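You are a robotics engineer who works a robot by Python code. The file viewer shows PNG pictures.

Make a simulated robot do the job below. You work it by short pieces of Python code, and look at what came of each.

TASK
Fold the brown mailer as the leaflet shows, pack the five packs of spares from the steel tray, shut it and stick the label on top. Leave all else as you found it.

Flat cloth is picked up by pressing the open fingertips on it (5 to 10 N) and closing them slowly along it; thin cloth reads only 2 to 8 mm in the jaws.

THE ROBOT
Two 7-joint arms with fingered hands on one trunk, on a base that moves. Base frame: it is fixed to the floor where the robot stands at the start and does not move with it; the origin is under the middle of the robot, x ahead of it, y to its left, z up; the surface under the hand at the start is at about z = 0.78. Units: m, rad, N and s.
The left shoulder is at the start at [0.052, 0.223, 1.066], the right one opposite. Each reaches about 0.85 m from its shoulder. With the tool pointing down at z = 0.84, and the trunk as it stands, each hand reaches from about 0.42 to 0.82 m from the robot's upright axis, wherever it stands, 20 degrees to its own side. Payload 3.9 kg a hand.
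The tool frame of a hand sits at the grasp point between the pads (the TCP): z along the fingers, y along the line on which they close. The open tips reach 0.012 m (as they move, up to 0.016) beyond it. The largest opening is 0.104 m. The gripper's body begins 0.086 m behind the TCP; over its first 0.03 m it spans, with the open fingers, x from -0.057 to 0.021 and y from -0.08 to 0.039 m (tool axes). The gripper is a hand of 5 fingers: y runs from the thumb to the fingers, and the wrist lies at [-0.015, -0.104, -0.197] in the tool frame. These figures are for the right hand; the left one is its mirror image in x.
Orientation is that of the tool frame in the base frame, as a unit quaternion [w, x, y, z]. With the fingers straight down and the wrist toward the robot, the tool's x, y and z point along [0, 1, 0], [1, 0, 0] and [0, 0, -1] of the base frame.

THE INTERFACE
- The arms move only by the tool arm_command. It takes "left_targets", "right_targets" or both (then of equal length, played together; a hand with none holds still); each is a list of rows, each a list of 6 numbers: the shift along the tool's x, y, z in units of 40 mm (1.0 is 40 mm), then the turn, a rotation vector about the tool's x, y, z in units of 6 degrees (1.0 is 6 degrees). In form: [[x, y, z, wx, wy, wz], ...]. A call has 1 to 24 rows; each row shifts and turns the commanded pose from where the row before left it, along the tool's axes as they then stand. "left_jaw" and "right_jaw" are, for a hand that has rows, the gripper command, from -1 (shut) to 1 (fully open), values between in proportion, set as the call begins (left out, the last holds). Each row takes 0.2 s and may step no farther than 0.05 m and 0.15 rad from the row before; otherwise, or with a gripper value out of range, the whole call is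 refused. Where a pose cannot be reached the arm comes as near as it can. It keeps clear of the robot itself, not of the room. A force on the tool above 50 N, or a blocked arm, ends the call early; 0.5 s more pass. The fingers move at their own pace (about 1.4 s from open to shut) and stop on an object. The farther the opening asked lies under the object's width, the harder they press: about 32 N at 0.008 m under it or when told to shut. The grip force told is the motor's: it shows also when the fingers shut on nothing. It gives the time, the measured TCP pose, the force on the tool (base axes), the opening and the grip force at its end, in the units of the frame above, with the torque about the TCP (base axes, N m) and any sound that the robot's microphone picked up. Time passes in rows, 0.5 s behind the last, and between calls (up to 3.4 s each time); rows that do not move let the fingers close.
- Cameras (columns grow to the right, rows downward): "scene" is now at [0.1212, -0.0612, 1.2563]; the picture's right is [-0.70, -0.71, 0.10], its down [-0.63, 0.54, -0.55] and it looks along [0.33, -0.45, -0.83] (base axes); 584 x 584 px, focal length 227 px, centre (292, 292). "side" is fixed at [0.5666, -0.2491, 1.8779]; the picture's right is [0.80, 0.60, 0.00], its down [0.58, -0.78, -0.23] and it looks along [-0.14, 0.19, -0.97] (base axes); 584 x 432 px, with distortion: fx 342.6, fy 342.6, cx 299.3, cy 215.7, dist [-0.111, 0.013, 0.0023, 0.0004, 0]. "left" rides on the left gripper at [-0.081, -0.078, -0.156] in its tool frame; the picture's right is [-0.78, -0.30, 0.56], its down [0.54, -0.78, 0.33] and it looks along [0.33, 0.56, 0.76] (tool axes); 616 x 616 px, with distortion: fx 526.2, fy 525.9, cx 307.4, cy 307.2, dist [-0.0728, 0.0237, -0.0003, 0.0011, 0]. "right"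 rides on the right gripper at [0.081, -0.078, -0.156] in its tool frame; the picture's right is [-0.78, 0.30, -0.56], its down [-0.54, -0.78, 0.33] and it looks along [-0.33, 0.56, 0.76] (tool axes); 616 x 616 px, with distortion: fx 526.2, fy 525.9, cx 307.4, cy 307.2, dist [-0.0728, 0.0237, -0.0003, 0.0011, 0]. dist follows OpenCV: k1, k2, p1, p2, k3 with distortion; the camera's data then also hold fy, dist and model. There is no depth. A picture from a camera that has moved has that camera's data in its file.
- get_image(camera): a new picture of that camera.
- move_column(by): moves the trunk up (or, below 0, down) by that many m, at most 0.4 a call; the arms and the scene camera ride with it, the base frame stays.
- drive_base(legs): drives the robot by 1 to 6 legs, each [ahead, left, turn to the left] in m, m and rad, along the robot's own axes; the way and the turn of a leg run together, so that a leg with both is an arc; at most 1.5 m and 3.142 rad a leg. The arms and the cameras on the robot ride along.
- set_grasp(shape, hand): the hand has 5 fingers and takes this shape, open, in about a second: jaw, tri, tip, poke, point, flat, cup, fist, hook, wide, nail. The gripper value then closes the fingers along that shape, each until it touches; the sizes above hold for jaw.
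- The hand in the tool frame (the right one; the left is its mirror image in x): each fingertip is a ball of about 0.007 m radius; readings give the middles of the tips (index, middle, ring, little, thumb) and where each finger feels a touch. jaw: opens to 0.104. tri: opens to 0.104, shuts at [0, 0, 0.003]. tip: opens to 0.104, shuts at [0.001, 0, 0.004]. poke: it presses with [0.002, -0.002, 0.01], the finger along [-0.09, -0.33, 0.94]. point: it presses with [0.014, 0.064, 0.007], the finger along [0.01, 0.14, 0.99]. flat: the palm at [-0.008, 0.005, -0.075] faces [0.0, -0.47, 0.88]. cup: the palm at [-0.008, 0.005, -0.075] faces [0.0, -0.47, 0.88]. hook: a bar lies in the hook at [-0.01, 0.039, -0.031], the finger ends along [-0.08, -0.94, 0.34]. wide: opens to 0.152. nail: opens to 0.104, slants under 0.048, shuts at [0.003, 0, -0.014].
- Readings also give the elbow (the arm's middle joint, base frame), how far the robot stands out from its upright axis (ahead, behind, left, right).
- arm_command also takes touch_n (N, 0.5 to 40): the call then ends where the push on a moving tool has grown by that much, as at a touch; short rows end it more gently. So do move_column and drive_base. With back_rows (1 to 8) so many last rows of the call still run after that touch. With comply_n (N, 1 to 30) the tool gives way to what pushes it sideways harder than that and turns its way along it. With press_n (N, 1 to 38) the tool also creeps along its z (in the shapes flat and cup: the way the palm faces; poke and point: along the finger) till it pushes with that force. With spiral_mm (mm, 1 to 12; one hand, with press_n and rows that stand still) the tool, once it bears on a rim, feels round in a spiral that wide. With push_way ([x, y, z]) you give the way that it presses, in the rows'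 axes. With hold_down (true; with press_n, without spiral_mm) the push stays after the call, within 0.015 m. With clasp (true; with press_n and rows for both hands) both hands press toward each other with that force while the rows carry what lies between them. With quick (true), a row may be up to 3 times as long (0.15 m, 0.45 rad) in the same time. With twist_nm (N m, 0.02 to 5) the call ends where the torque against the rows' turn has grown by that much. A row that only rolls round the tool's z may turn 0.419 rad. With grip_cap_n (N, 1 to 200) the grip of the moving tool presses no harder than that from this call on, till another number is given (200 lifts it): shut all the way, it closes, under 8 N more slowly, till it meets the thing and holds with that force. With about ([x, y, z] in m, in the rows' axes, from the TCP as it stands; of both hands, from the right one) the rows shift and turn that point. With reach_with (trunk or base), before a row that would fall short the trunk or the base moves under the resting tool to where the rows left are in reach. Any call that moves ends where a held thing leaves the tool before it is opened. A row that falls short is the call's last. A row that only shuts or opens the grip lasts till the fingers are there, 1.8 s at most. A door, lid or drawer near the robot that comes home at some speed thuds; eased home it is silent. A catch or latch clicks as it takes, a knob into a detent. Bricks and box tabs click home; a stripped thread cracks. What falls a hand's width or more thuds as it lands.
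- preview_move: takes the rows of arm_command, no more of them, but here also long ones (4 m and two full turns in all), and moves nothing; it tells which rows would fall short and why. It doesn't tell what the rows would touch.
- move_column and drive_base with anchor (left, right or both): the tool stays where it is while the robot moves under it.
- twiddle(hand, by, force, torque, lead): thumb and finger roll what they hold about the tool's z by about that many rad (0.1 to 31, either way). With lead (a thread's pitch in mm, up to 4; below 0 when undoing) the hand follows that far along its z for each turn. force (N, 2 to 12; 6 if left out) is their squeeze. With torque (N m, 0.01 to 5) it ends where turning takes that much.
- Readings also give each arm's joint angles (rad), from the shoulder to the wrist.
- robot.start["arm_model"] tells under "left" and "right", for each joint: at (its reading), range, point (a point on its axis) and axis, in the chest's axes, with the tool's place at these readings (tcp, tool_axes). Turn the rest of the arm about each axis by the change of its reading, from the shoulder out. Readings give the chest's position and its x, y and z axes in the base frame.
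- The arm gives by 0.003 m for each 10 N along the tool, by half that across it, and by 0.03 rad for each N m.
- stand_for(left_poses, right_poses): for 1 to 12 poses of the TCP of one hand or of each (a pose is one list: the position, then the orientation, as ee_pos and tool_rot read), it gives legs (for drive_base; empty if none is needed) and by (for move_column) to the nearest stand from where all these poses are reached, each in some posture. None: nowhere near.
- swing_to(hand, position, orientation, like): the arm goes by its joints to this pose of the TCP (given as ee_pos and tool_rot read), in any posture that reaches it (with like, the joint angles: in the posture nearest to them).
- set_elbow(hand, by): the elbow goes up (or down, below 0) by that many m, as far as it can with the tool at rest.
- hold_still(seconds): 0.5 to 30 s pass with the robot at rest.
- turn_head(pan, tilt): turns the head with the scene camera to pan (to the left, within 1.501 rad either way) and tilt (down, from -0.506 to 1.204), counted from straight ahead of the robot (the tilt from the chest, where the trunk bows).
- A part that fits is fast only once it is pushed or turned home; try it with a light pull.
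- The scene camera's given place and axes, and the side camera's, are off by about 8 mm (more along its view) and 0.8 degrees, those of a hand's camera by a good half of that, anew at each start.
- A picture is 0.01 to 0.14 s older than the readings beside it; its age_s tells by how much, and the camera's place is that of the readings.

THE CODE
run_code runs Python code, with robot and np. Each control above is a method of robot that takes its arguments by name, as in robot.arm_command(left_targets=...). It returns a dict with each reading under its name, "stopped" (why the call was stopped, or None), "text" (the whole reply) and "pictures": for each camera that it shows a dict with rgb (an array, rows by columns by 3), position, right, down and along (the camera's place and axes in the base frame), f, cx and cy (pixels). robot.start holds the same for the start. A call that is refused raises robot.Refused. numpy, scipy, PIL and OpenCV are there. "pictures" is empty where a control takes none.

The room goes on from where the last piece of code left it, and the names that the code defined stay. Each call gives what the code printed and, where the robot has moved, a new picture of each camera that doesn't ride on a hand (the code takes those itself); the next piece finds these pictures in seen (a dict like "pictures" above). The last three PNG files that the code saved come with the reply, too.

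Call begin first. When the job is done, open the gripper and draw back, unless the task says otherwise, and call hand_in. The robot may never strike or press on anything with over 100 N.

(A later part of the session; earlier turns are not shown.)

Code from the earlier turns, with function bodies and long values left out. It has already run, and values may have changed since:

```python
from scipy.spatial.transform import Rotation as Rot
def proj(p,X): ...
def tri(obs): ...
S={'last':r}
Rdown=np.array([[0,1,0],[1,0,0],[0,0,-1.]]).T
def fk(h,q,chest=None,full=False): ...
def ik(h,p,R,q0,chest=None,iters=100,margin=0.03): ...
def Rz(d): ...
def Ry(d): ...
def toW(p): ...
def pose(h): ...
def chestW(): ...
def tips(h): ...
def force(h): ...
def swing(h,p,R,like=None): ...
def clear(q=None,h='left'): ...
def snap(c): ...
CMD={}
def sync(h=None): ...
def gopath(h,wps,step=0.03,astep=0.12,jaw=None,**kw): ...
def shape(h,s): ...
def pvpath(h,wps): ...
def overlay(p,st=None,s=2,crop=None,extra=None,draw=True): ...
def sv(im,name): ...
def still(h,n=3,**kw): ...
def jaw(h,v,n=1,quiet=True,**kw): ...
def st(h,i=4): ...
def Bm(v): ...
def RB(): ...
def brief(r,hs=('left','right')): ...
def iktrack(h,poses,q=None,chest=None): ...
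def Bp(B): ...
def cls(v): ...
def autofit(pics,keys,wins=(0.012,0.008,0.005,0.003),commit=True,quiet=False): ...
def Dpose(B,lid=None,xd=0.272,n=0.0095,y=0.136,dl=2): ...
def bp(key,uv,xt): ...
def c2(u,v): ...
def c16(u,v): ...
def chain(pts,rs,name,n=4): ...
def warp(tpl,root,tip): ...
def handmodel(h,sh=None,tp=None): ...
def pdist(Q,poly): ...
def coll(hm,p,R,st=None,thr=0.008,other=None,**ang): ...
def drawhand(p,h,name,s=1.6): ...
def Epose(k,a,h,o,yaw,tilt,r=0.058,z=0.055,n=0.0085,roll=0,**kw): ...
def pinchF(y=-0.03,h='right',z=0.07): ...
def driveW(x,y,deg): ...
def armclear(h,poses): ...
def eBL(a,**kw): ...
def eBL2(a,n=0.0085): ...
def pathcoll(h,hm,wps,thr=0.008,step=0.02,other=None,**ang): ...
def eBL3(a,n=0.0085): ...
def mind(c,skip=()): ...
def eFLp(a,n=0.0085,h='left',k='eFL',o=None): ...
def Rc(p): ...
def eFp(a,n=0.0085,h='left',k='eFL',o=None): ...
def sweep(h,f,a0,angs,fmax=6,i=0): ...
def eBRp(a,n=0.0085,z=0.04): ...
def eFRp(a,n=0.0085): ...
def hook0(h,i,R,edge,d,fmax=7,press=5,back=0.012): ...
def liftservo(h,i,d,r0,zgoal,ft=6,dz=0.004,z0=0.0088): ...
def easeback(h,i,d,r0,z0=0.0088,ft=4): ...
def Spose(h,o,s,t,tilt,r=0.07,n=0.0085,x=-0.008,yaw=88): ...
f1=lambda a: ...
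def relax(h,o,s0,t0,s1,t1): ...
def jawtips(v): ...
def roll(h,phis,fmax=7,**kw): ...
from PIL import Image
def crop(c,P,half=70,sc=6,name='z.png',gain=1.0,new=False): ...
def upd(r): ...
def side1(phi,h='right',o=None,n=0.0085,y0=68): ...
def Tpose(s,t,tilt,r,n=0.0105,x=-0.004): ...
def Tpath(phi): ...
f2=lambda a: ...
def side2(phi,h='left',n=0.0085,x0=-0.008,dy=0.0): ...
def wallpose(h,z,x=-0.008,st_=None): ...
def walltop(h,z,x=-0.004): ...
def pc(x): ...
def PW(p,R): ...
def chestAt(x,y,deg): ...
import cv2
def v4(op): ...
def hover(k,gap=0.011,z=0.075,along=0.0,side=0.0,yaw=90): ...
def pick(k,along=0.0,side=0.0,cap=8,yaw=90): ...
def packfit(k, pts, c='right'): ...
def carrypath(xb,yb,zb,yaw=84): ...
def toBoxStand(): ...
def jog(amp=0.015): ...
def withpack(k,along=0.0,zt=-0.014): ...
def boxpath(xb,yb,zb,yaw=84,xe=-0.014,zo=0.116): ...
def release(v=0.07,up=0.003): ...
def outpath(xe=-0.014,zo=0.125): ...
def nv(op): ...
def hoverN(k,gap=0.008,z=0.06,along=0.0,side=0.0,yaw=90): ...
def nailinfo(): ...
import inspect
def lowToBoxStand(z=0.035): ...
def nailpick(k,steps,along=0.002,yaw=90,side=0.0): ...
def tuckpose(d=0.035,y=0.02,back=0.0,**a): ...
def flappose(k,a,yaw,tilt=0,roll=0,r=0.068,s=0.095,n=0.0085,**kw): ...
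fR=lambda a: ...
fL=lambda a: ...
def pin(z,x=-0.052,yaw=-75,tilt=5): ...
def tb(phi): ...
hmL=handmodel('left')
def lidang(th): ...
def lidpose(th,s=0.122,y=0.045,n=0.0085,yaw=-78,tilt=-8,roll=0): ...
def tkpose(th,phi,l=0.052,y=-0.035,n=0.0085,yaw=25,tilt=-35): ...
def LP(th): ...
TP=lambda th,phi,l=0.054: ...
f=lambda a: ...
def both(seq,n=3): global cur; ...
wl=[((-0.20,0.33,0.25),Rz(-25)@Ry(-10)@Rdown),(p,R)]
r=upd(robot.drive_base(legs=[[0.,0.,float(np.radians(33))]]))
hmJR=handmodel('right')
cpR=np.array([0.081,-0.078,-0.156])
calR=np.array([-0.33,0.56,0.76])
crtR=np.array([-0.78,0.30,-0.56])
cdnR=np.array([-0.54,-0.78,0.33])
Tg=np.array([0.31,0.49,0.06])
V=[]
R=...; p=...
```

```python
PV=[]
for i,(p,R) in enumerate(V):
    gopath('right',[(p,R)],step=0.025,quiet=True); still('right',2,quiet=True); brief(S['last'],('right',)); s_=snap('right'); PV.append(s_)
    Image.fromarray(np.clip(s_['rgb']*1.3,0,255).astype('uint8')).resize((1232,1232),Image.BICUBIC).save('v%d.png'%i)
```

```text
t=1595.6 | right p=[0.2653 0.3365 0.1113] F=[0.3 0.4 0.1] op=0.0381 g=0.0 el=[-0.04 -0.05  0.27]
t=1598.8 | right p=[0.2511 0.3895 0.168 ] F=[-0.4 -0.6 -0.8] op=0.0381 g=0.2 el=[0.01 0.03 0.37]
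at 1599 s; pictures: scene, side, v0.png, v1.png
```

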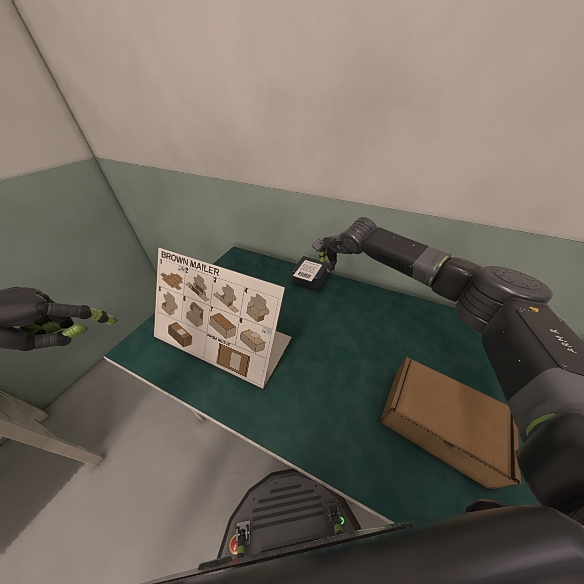

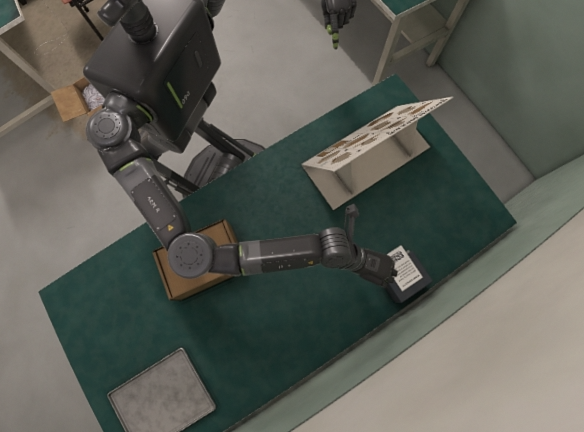

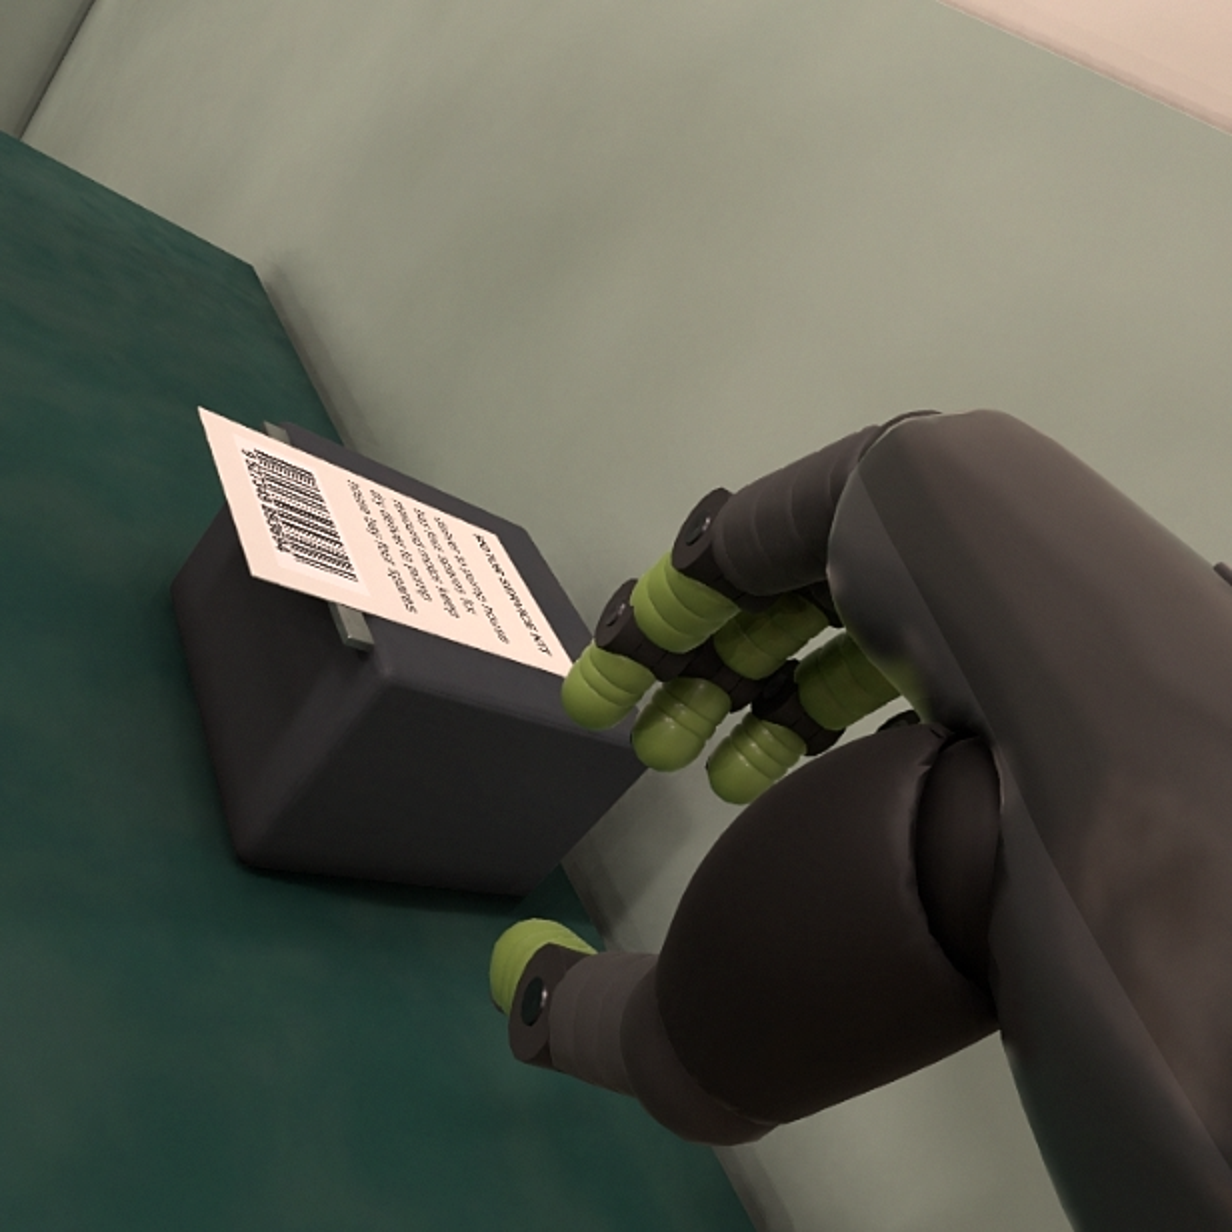

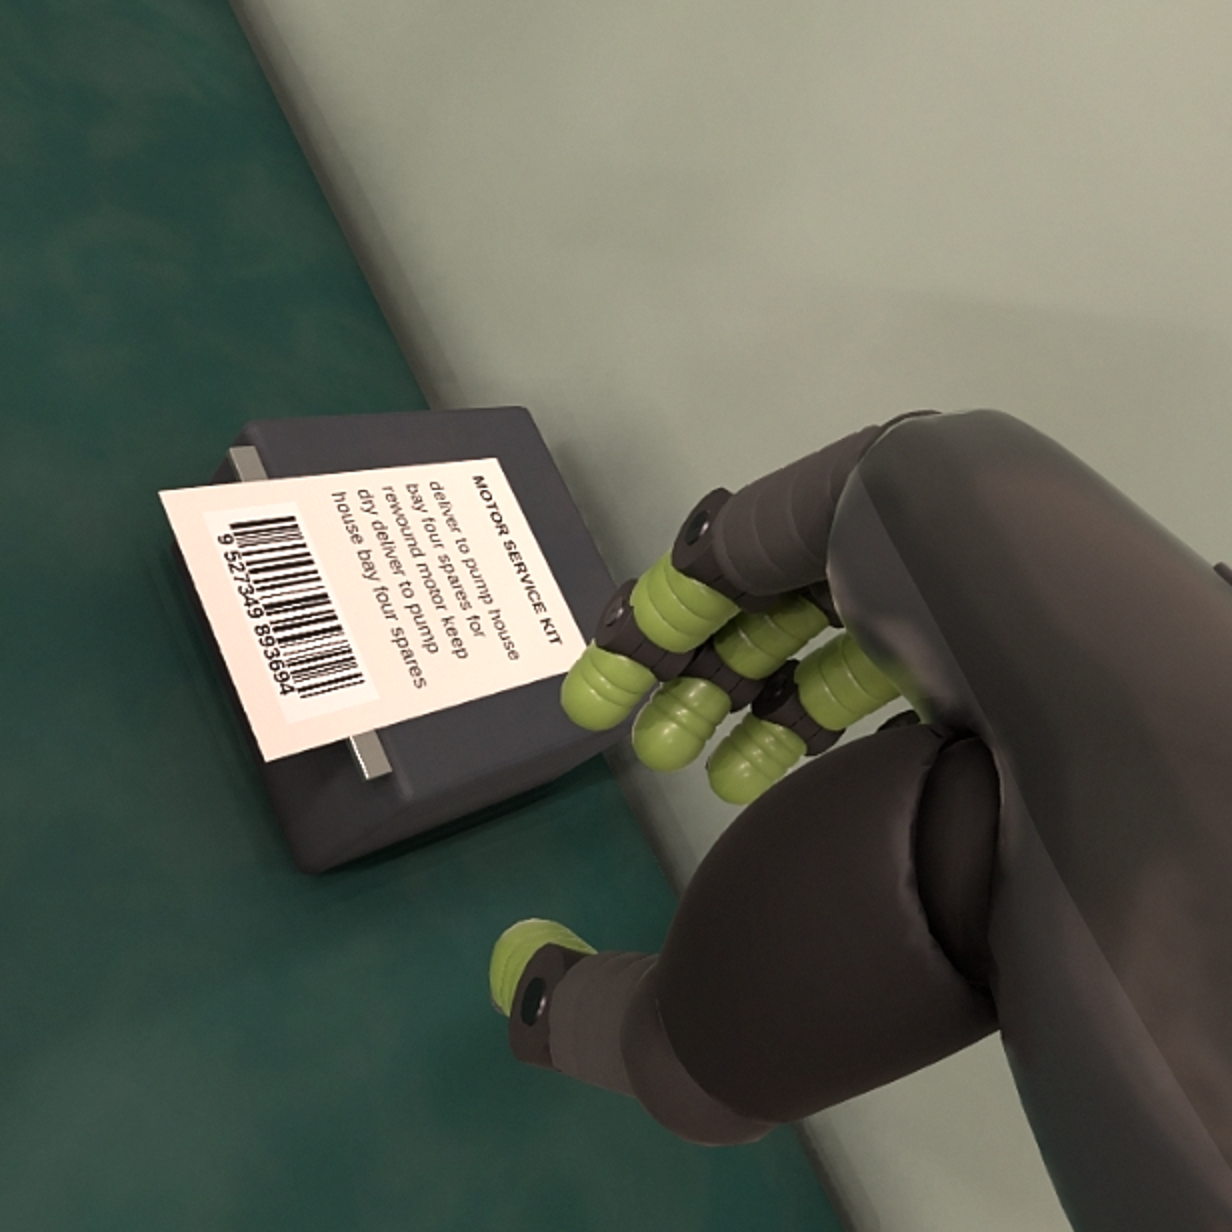

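```python
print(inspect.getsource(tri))
h2=lambda u:(np.array(u,float)+0.5)/2-0.5
pts={'nearL':((198,406),(159,491)),'nearR':((252,576),(267,761)),'farL':((496,534),(498,458)),'barR':((346,643),(366,779)),'barR2':((372,642),(392,771)),'barL':((264,423),(229,449)),'boxFR':((384,682),(405,797))}
LB={}
for k,(a,b) in pts.items():
    r_=tri([PV[0],PV[1]],[h2(a),h2(b)]); print(k,r_); LB[k]=r_
```

```text
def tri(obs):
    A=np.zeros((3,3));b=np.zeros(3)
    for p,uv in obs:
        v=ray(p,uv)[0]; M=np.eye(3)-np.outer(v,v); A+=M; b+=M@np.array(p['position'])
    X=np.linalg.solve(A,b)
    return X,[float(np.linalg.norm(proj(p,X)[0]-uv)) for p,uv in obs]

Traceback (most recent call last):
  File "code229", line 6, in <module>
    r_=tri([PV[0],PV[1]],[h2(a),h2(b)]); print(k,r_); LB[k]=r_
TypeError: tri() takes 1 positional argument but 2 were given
at 1599 s; pictures: none, as the robot has not moved
```

```python
for k,(a,b) in pts.items():
    X,e=tri([(PV[0],h2(a)),(PV[1],h2(b))]); print(k,X.round(4),np.round(e,1)); LB[k]=X
print(np.linalg.norm(LB['nearL']-LB['nearR']),np.linalg.norm(LB['nearL']-LB['farL']))
S['side']=snap('side'); print([ (k,np.array(proj(S['side'],LB[k][None]))[0].round(1)) for k in ('nearL','nearR','farL')])
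```

```text
nearL [0.2479 0.516  0.0753] [1.1 1.3]
nearR [0.2453 0.4401 0.0752] [1.  1.1]
farL [0.3613 0.5112 0.0762] [0.3 0.4]
barR [0.2694 0.4278 0.0725] [0.9 1. ]
barR2 [0.2752 0.427  0.0755] [0.4 0.4]
barL [0.273  0.5268 0.0735] [1.3 1.5]
boxFR [0.2795 0.42   0.0698] [1.3 1.3]
0.07587583066273237 0.11353308703593412
[('nearL', array([402.4, 245.4])), ('nearR', array([381.8, 258.8])), ('farL', array([424. , 277.8]))]
at 1599 s; pictures: none, as the robot has not moved
```

```python
sync('right'); gopath('right',[((0.22,0.36,0.15),Rz(58)@Ry(-40)@Rdown)],quiet=True); shape('right','tri'); sync('right'); jaw('right',-0.35,5); sync('right'); print(S['last']['right_opening'],np.array(S['last']['right_fingertips']).round(4))
hmT=handmodel('right')
LY=-2.3; LO=(LB['nearL']+LB['nearR'])/2; LO[2]=0.0755; RL_=Rz(LY)
def Lm(v): return LO+RL_@np.array(v,float)
def boxd(X,lo,hi):
    d=np.maximum(np.maximum(lo-X,X-hi),0); return np.linalg.norm(d,axis=1)
def dispcoll(hm,p,R,thr=0.012):
    N,C,Rr=hm; X=(C@R.T+p-LO)@RL_; out=[]
    for nm,lo,hi in (('body',(0.030,-0.064,-0.0755),(0.135,0.064,-0.001)),('bar',(0.0245,-0.051,-0.004),(0.031,0.051,0)),('label',(0,-0.038,-0.0002),(0.114,0.038,0.0002))):
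        d=boxd(X,np.array(lo),np.array(hi))-Rr
        for n in np.unique(N[d<thr]): out.append((nm,str(n),round(float(d[N==n].min())*1000,1)))
    Xw=C@R.T+p; d=boxd(Xw,np.array([-0.01,0.405,0]),np.array([0.10,0.86,0.25]))-Rr
    if d.min()<0.04: out.append(('leafback',str(N[d.argmin()]),round(d.min()*1000,1)))
    return out+coll(hm,p,R,thr=0.02)
def LG(back=0.0,yaw=58,pitch=27,u=0.0105,v=-0.017,dz=0.0):
    R=RL_@Rz(yaw)@Ry(-(90-pitch))@Rdown
    return Lm((u,v,dz))-RL_@Rz(yaw)@np.array([back,0,0])-R@np.array([0,0,0.003]),R
for yaw in (45,58,70):
    p,R=LG(yaw=yaw); print(yaw,p.round(3),dispcoll(hmT,p,R)); print('   ',dispcoll(hmT,*LG(0.04,yaw=yaw)))
    _=iktrack('right',[LG(0.04,yaw=yaw,pitch=45),LG(0.04,yaw=yaw),LG(yaw=yaw)])
```

```text
0.0329 [[ 0.0088  0.0236  0.0039]
 [-0.0094  0.0238  0.0042]
 [-0.0251 -0.0064 -0.0532]
 [-0.0366 -0.0079 -0.061 ]
 [-0.0003 -0.0249  0.003 ]]
45 [0.254 0.459 0.077] [('leafback', 'cam', np.float64(-13.6)), ('table', 'wrist_tip', np.float64(18.6))]
    [('leafback', 'cam', np.float64(13.5)), ('table', 'wrist_tip', np.float64(18.6))]
[0.225 0.432 0.078] [ 0.55  0.25 -0.43  1.15 -0.17 -0.17  0.6 ] err 0.0001 margin 0.66 elbow [-0.13  0.06  0.16] wrist [0.08 0.28 0.14]
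[0.225 0.432 0.077] [ 0.49  0.02 -0.03  0.93 -0.42  0.38  0.45] err 0.0001 margin 0.42 elbow [-0.18  0.11  0.14] wrist [0.07 0.27 0.07]
[0.254 0.459 0.077] [ 0.68 -0.02  0.04  0.62 -0.41  0.5   0.37] err 0.0001 margin 0.38 elbow [-0.14  0.14  0.18] wrist [0.1  0.3  0.07]
58 [0.255 0.458 0.077] [('leafback', 'cam', np.float64(29.3)), ('table', 'wrist_tip', np.float64(18.6))]
    [('table', 'wrist_tip', np.float64(18.6))]
[0.233 0.426 0.078] [ 0.77  0.5  -0.9   1.02  0.24  0.09  0.62] err 0.0001 margin 0.90 elbow [-0.06  0.02  0.22] wrist [0.12 0.24 0.14]
[0.232 0.425 0.077] [ 0.66  0.32 -0.61  0.76  0.15  0.55  0.46] err 0.0002 margin 0.72 elbow [-0.1   0.05  0.18] wrist [0.12 0.23 0.07]
[0.255 0.458 0.077] [ 0.87  0.16 -0.66  0.31  0.12  0.74  0.49] err 0.0002 margin 0.28 elbow [-0.08  0.13  0.22] wrist [0.14 0.27 0.07]
70 [0.255 0.458 0.077] [('table', 'wrist_tip', np.float64(18.6))]
    [('table', 'wrist_tip', np.float64(18.6))]
[0.24  0.422 0.078] [ 1.05  0.53 -1.44  0.76  0.44  0.46  0.81] err 0.0001 margin 0.72 elbow [-0.03  0.03  0.28] wrist [0.17 0.22 0.14]
[0.24  0.421 0.077] [ 0.95  0.28 -1.24  0.25  0.46  0.97  0.68] err 0.0003 margin 0.21 elbow [-0.06  0.1   0.24] wrist [0.17 0.21 0.07]
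[0.255 0.458 0.077] [ 1.    0.18 -1.25  0.13  0.45  0.94  0.7 ] err 0.0194 margin 0.09 elbow [-0.07  0.14  0.25] wrist [0.17 0.24 0.09]
at 1604 s; pictures: scene, side
```

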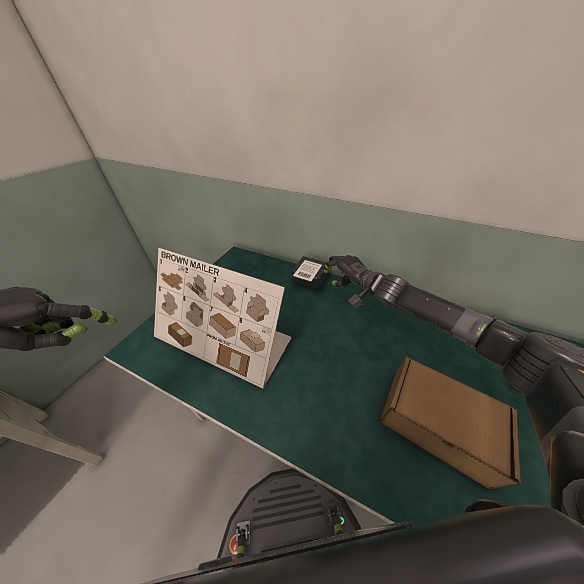

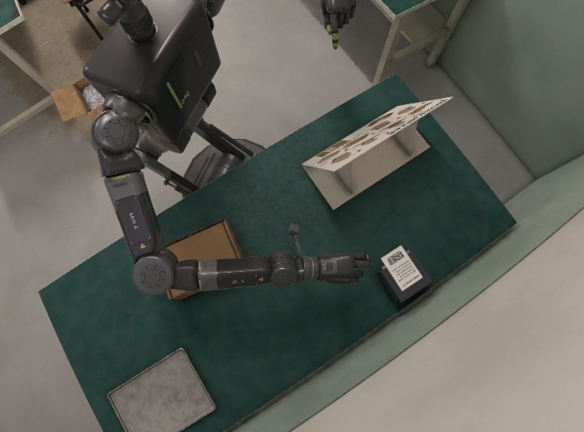

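```python
def armbox(q=None,h='right'):
    q=S['last'][h+'_joint angles'] if q is None else q
    p,R,pts,_=fk(h,q,chestW(),True); o=[]
    for a,b,r_ in ((pts[1],pts[3],0.065),(pts[3],pts[5],0.05)):
        X=np.linspace(a,b,25); Xb=(X-Bm((0,0,0)))@RB()
        o.append(round(float(boxd(Xb,np.array([-0.08,-0.12,0]),np.array([0.08,0.12,0.099])).min()-r_),3))
    return o
print(armbox())
sync('right'); gopath('right',[((0.17,0.27,0.15),Rz(58)@Ry(-40)@Rdown)],quiet=True)
driveW(-0.425,0.26,33); print(armbox(),clear(),clear(None,'right'))
q=np.array(S['last']['right_joint angles'])
for P_ in (LG(0.05,pitch=45),LG(0.04,pitch=29),LG(pitch=29)):
    q,e=ik('right',*P_,q,chestW()); print(q.round(2),round(e,4),armbox(q),clear(q,'right'),fk('right',q,chestW(),True)[2][[3,5]].round(2))
pvpath('right',[LG(0.05,pitch=45),LG(0.04,pitch=29),LG(pitch=29)])
```

```text
[0.128, 0.107]
[-0.009, 0.0386, 0.243] None
[-0.4267  0.2601  0.    ] 32.922874421679005
t=1607.5 | left p=[-0.3109  0.7082  0.3297] F=[ 0.2 -0.3 -0.2] op=0.0000 g=0.0 el=[-0.74  0.71  0.46] | right p=[0.1942 0.3348 0.1485] F=[ 0.7 -0.1 -0.4] op=0.0329 g=0.1 el=[-0.06 -0.1   0.29]
[0.126, 0.098] 0.254 0.175
[ 0.56  0.67 -0.76  1.32  0.21  0.03  0.64] 0.0003 [0.042, 0.029] 0.183 [[-0.06  0.    0.21]
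 [ 0.12  0.23  0.14]]
[ 0.45  0.48 -0.52  1.1   0.1   0.42  0.52] 0.0002 [0.001, -0.013] 0.2 [[-0.1   0.04  0.16]
 [ 0.12  0.23  0.08]]
[ 0.59  0.39 -0.57  0.9   0.08  0.47  0.53] 0.0001 [0.013, 0.01] 0.197 [[-0.08  0.08  0.18]
 [ 0.14  0.27  0.08]]
every row is in reach
at 1608 s; pictures: scene, side
```

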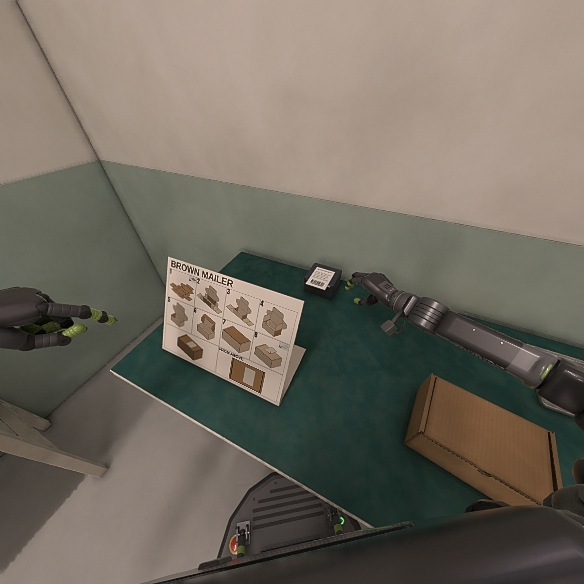

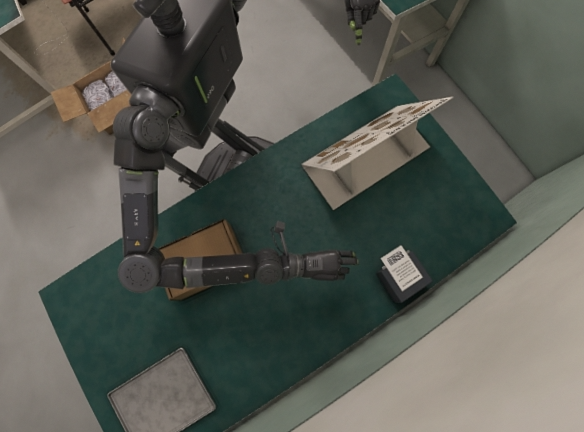

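```python
def elbowup(h='right',by=0.08):
    r=upd(robot.set_elbow(hand=h,by=by)); sync(h); print('elbow',toW(r[h+'_elbow']).round(3),armbox(),np.round(r[h+'_joint angles'],2),r['stopped'])
elbowup(by=0.08)
for P_ in (LG(0.06,pitch=48,dz=0.03),LG(0.05,pitch=40,dz=0.01),LG(0.045,pitch=34),LG(0.04,pitch=29)):
    gopath('right',[P_],step=0.015,astep=0.06,quiet=True); print(armbox(),toW(S['last']['right_elbow']).round(3),force('right').round(1))
    if S['bad']: break
    if min(armbox())<0.07: elbowup(by=0.06)
    if min(armbox())<0.04: break
S['right']=snap('right'); im=overlay(S['right'],s=1.6,draw=False,extra=np.array([Lm((0,0.038,0)),Lm((0,-0.038,0)),Lm((0.114,0.038,0)),Lm((0.0105,-0.017,0))])); sv(im,'r.png')
```

```text
elbow [-0.023 -0.095  0.365] [0.202, 0.107] [ 1.18  1.18 -1.66  1.73 -1.14 -0.26  2.52] None
[0.166, 0.101] [ 0.005 -0.016  0.326] [0.7 0.2 0. ]
[0.132, 0.063] [-0.004  0.003  0.295] [-0.5  0.3  0.5]
elbow [0.023 0.038 0.355] [0.19, 0.088] [ 1.35  0.74 -2.2   1.33 -1.22 -0.79  2.9 ] None
[0.162, 0.069] [0.017 0.051 0.322] [-0.3  0.2 -0.8]
elbow [0.022 0.054 0.329] [0.166, 0.071] [ 1.26  0.68 -2.18  1.19 -1.3  -0.92  2.99] None
[0.13, 0.051] [0.004 0.046 0.294] [ 0.3 -0.3 -0.2]
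elbow [0.004 0.046 0.291] [0.129, 0.051] [ 1.09  0.68 -1.92  1.11 -1.49 -0.91  3.01] None
at 1617 s; pictures: scene, side, r.png
```

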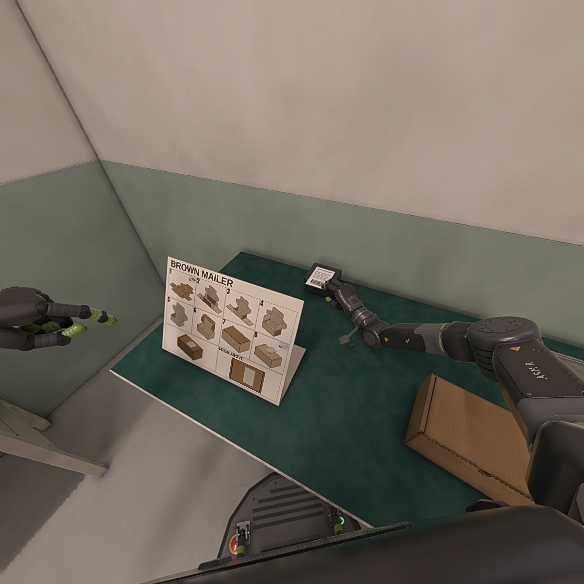

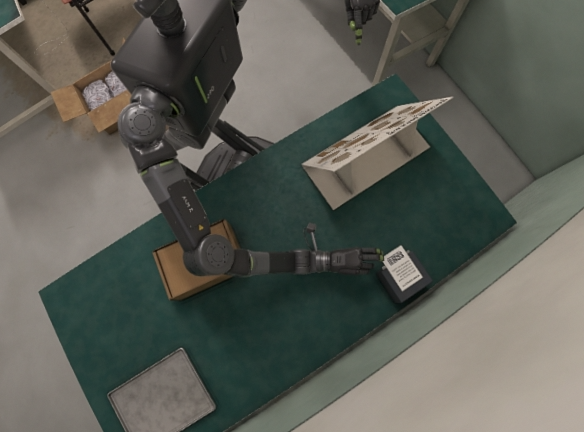

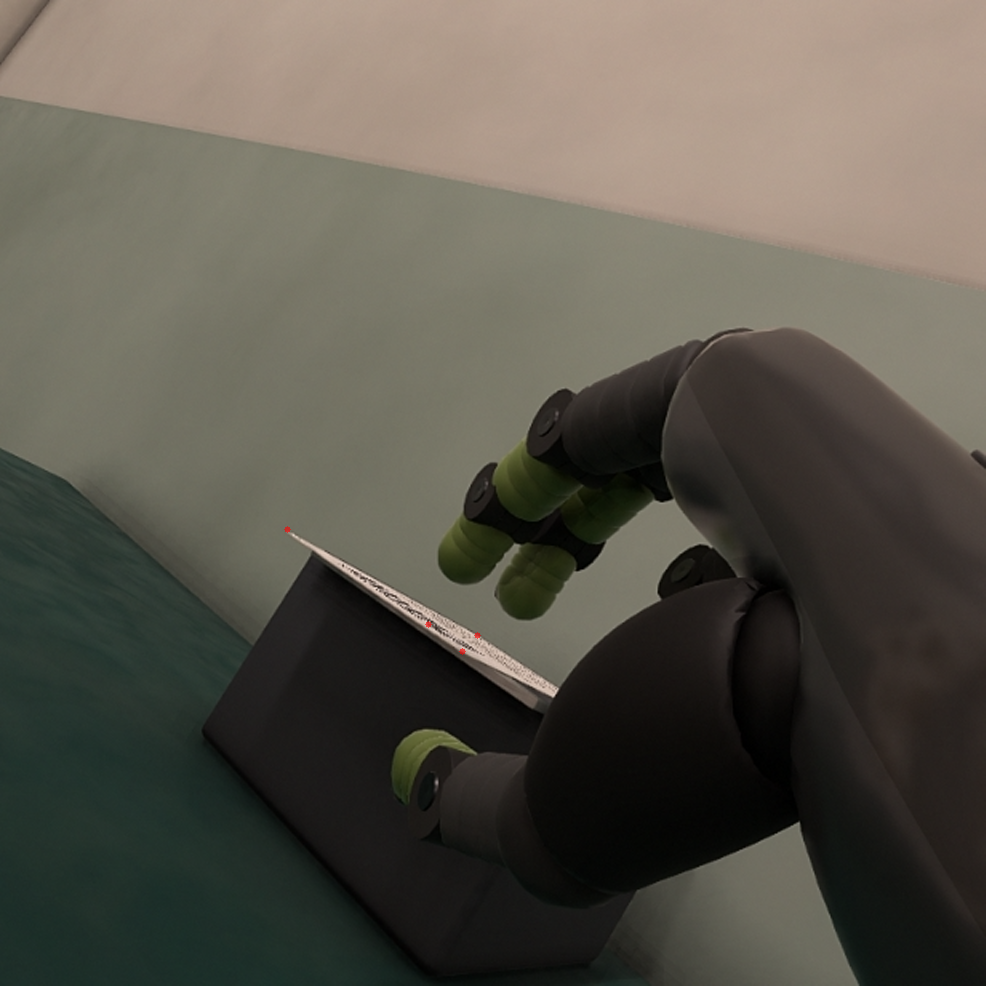

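```python
sync('right')
if pvpath('right',[LG(0.02,pitch=29),LG(pitch=29)]):
    gopath('right',[LG(0.02,pitch=29),LG(pitch=29)],step=0.005,touch_n=3,quiet=True); st('right',4); print(armbox(),S['last']['right_joint angles'])
    pn,Rn=pose('right'); print((pn-LG(pitch=29)[0]).round(4),np.degrees(Rot.from_matrix(Rn@LG(pitch=29)[1].T).as_rotvec()).round(1))
    print(((tips('right')[[0,1,4]]-LO)@RL_).round(4))
S['right']=snap('right'); im=overlay(S['right'],s=1.6,draw=False,extra=np.array([Lm((0,0.038,0)),Lm((0,-0.038,0)),Lm((0.114,0.038,0)),Lm((0.0105,-0.017,0))])); sv(im,'r.png')
crop('side',(0.27,0.46,0.07),half=45,sc=10,name='z.png',new=True)
```

```text
right hand would fall short: row 1, 2 (row 1: joint 7 at its end (1 is at the shoulder); short by 0.015 m and 0.0 rad; another posture of the arm reaches the last pose; with reach_with the robot looks for a place from which the rows are in reach)
at 1617 s; pictures: scene, side, r.png, z.png
```

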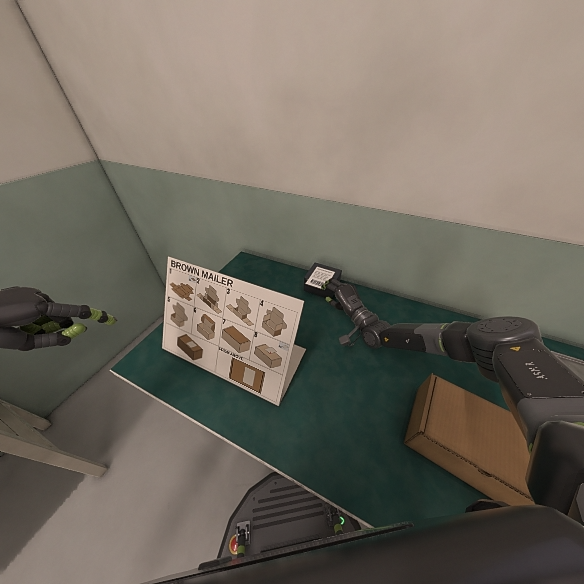

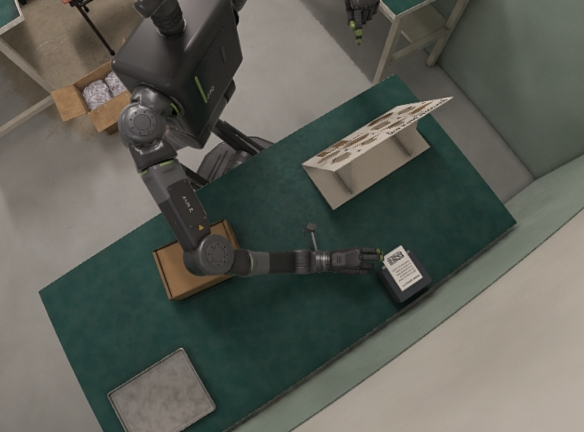

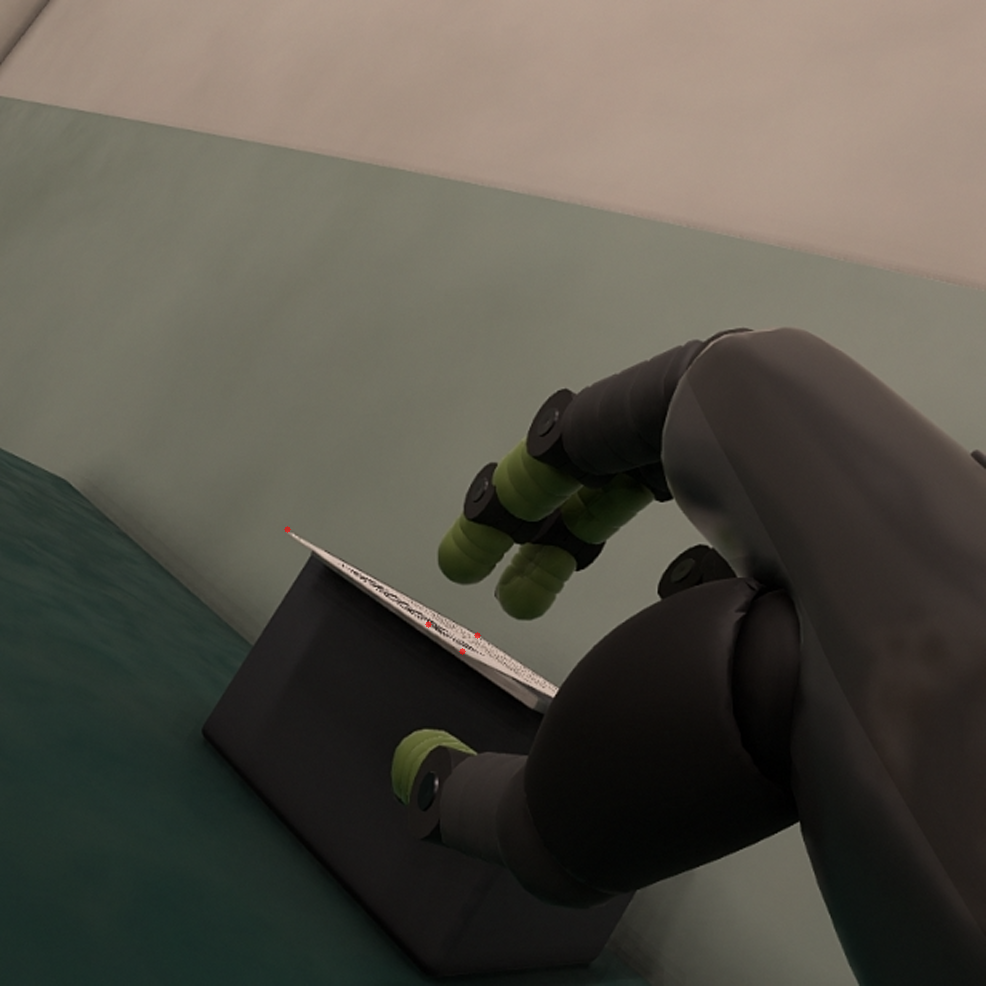

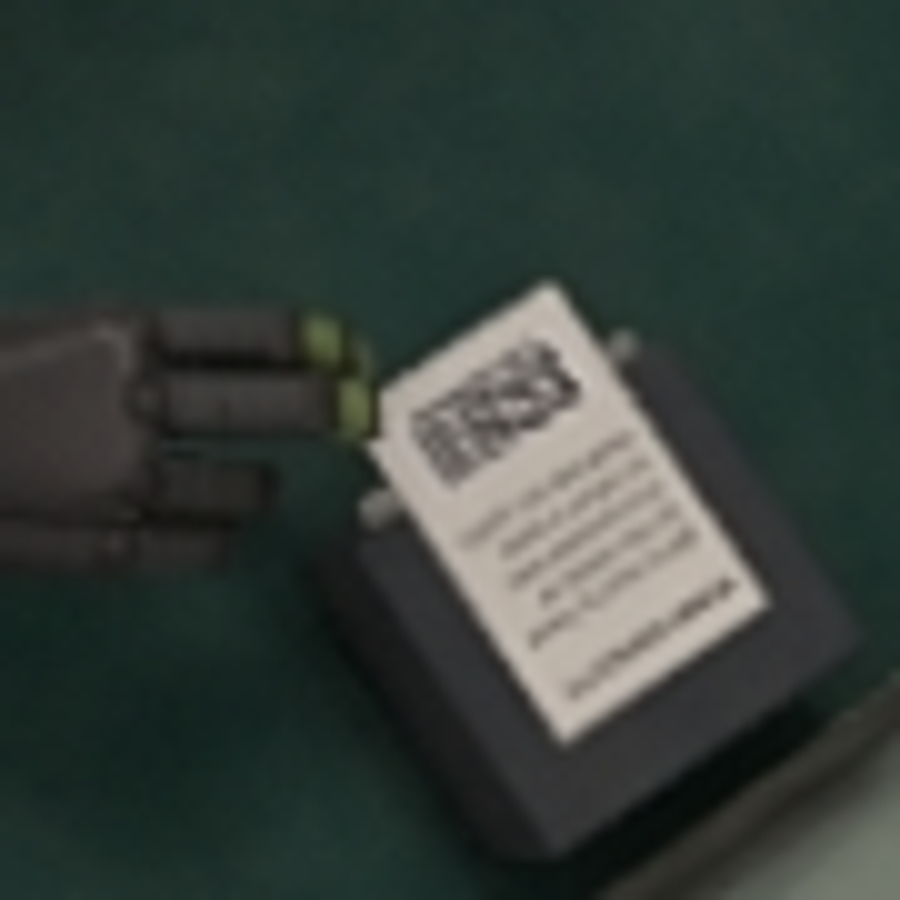

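```python
sync('right'); wb=[LG(0.07,pitch=36,dz=0.02),LG(0.10,pitch=40,dz=0.13)]
if pvpath('right',wb):
    gopath('right',wb,step=0.015,quiet=True); q=np.array(S['last']['right_joint angles']); print(q,armbox(),pose('right')[0])
    q2=q.copy(); q2[4]+=np.pi; q2[5]*=-1; q2[6]-=np.pi; print(q2.round(2), fk('right',q2,chestW())[0].round(3))
    for u in np.linspace(0,1,7):
        pp,RR=fk('right',q+(q2-q)*u,chestW()); print(pp.round(3),dispcoll(hmT,pp,RR,thr=0.04))
```

```text
every row is in reach
[ 1.407  1.107 -1.88   1.778 -1.021 -0.506  2.482] [0.225, 0.138] [0.199  0.3753 0.2068]
[ 1.41  1.11 -1.88  1.78  2.12  0.51 -0.66] [0.197 0.377 0.209]
[0.197 0.377 0.209] []
[0.187 0.359 0.152] []
[0.151 0.357 0.124] []
[0.117 0.371 0.131] [('leafback', 'index_tip', np.float64(11.6))]
[0.111 0.39  0.162] [('leafback', 'index_tip', np.float64(1.4))]
[0.141 0.397 0.197] [('leafback', 'index', np.float64(27.4))]
[0.197 0.377 0.209] []
at 1620 s; pictures: scene, side
```

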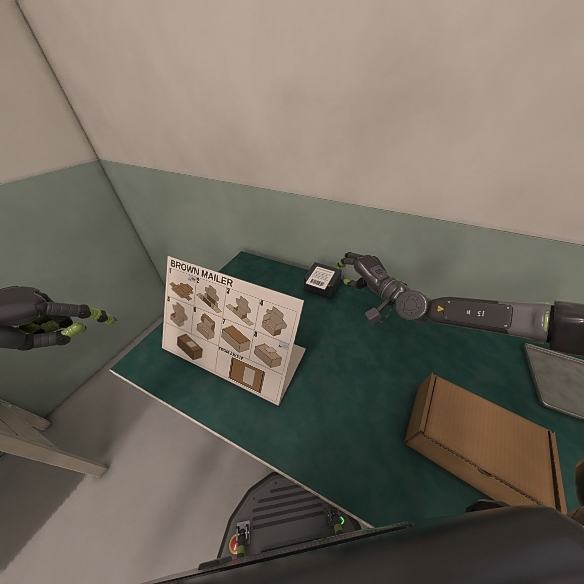

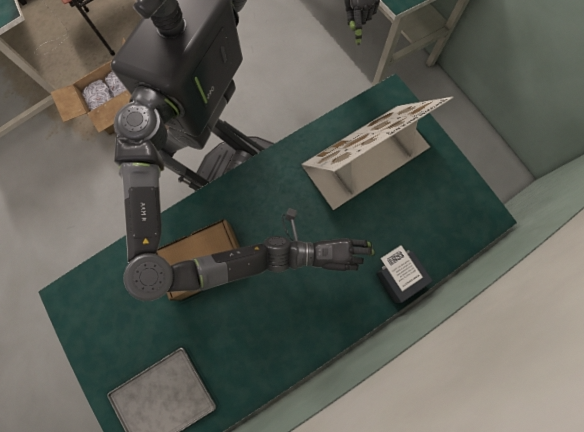

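```python
sync('right'); p,R=CMD['right']; gopath('right',[(p+[-0.03,-0.13,0.02],R)],quiet=True)
q=np.array(S['last']['right_joint angles']); print(q)
q1=q.copy(); q1[5]=-0.2; P1=fk('right',q1,chestW()); print(P1[0].round(3))
sync('right'); gopath('right',[P1],quiet=True); q=np.array(S['last']['right_joint angles']); print(q,armbox())
q2=q.copy(); q2[4]+=np.pi; q2[5]*=-1; q2[6]-=np.pi
for u in np.linspace(0,1,7):
    pp,RR=fk('right',q+(q2-q)*u,chestW()); print(pp.round(3),dispcoll(hmT,pp,RR,thr=0.04))
```

```text
[ 1.339  1.513 -1.819  1.972 -1.492 -0.415  2.868]
[0.147 0.242 0.185]
[ 1.326  1.515 -1.812  1.979 -1.485 -0.204  2.852] [0.248, 0.125]
[0.144 0.243 0.183] []
[0.147 0.229 0.163] []
[0.136 0.225 0.148] []
[0.122 0.23  0.146] []
[0.115 0.239 0.155] []
[0.123 0.246 0.171] []
[0.144 0.243 0.183] []
at 1623 s; pictures: scene, side
```

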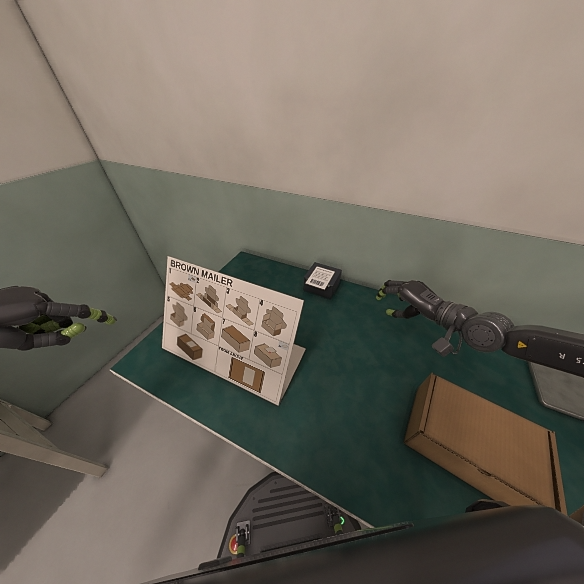

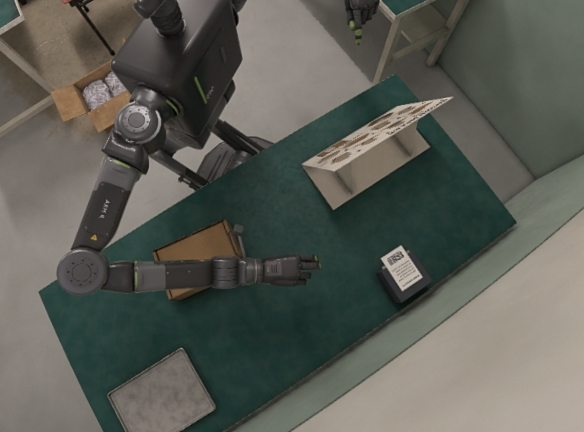

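```python
q2[5]=0.45; P2=fk('right',q2,chestW()); print(P2[0].round(3),dispcoll(hmT,*P2,thr=0.04))
swing('right',P2[0],P2[1],like=q2); sync('right')
for P_ in (LG(0.11,pitch=40,dz=0.10),LG(0.07,pitch=36,dz=0.03),LG(0.045,pitch=32),LG(0.04,pitch=29)):
    if not pvpath('right',[P_]): break
    gopath('right',[P_],step=0.015,astep=0.06,quiet=True); print(armbox(),toW(S['last']['right_elbow']).round(3),force('right').round(1),np.round(S['last']['right_joint angles'],2))
    if S['bad']: break
    if min(armbox())<0.06: elbowup(by=0.04)
    if min(armbox())<0.035: break
```

```text
[0.166 0.248 0.233] []
t=1627.1 | right p=[0.1656 0.2485 0.2334] F=[ 0.  -0.1  0.1] op=0.0329 g=0.1 el=[-0.09 -0.17  0.41]
[1.059, 1.51, -1.546, 1.979, 1.649, 0.443, -0.297]
every row is in reach
[0.181, 0.105] [-0.021 -0.08   0.346] [ 0.3 -0.4 -0.2] [ 1.09  1.12 -1.55  1.75  2.02  0.44 -0.7 ]
every row is in reach
[0.13, 0.054] [-0.011 -0.029  0.294] [ 0.3  0.1 -0.6] [ 0.96  0.9  -1.54  1.42  1.63  0.56 -0.36]
elbow [ 0.013 -0.002  0.334] [0.172, 0.067] [ 1.23  0.86 -1.97  1.42  1.8   0.75 -0.31] None
every row is in reach
[0.141, 0.056] [0.009 0.036 0.303] [0.4 0.  0.1] [ 1.14  0.72 -1.95  1.19  1.7   0.85 -0.16]
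elbow [0.025 0.083 0.346] [0.181, 0.078] [ 1.36  0.6  -2.43  1.19  1.98  1.07 -0.09] None
every row is in reach
[0.168, 0.073] [0.022 0.086 0.33 ] [-0.2 -0.4 -0.3] [ 1.31  0.58 -2.4   1.14  1.97  1.13 -0.09]
at 1637 s; pictures: scene, side
```

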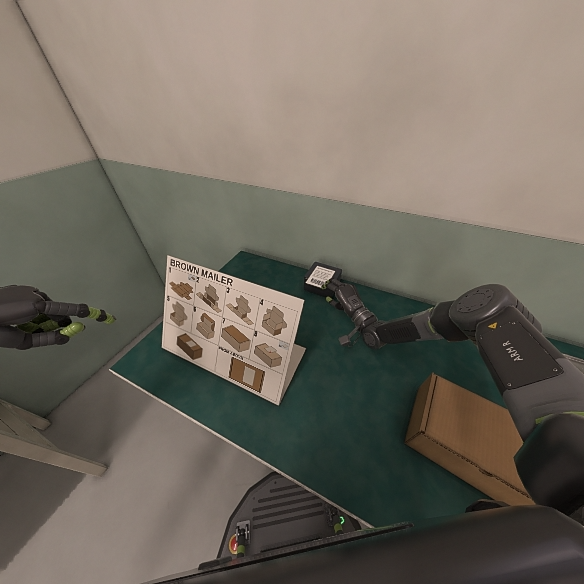

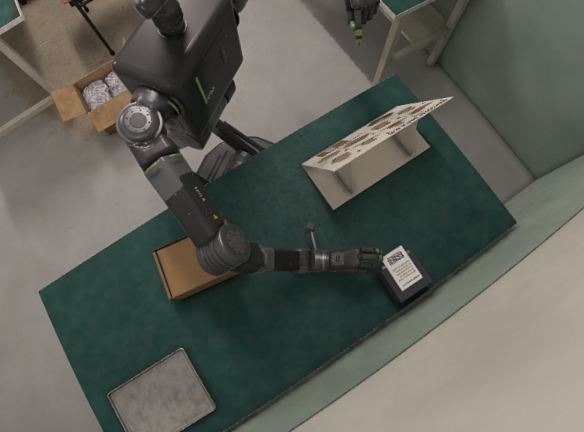

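```python
sync('right')
def labview():
    S['right']=snap('right'); im=overlay(S['right'],s=1.6,draw=False,extra=np.array([Lm((0,0.038,0)),Lm((0,-0.038,0)),Lm((0.114,0.038,0)),Lm((0.114,-0.038,0))])); sv(im,'r.png')
    crop('side',(0.27,0.46,0.07),half=45,sc=10,name='z.png',new=True)
if pvpath('right',[LG(0.02,pitch=28),LG(pitch=27)]):
    gopath('right',[LG(0.02,pitch=28),LG(pitch=27)],step=0.005,touch_n=3.5,quiet=True); st('right',4); print(armbox(),S['last']['right_joint angles'])
    pn,Rn=pose('right'); print((pn-LG(pitch=27)[0]).round(4),np.degrees(Rot.from_matrix(Rn@LG(pitch=27)[1].T).as_rotvec()).round(1))
    print(((tips('right')[[0,1,4]]-LO)@RL_).round(4))
labview()
```

```text
every row is in reach
right tcp [0.2541 0.4588 0.0754] tip [0.2496 0.4514 0.0518] F [ 0.3 -0.3 -0.3] None | other F [ 0.4  0.3 -0.6]
[0.133, 0.083] [1.187, 0.503, -2.176, 0.89, 1.805, 1.018, 0.002]
[-0.0008  0.0003 -0.0015] [-0.1 -0.2  0. ]
[[ 0.0082 -0.0015  0.0197]
 [ 0.0239 -0.0116  0.0192]
 [ 0.004  -0.0265 -0.0237]]
at 1639 s; pictures: scene, side, r.png, z.png
```

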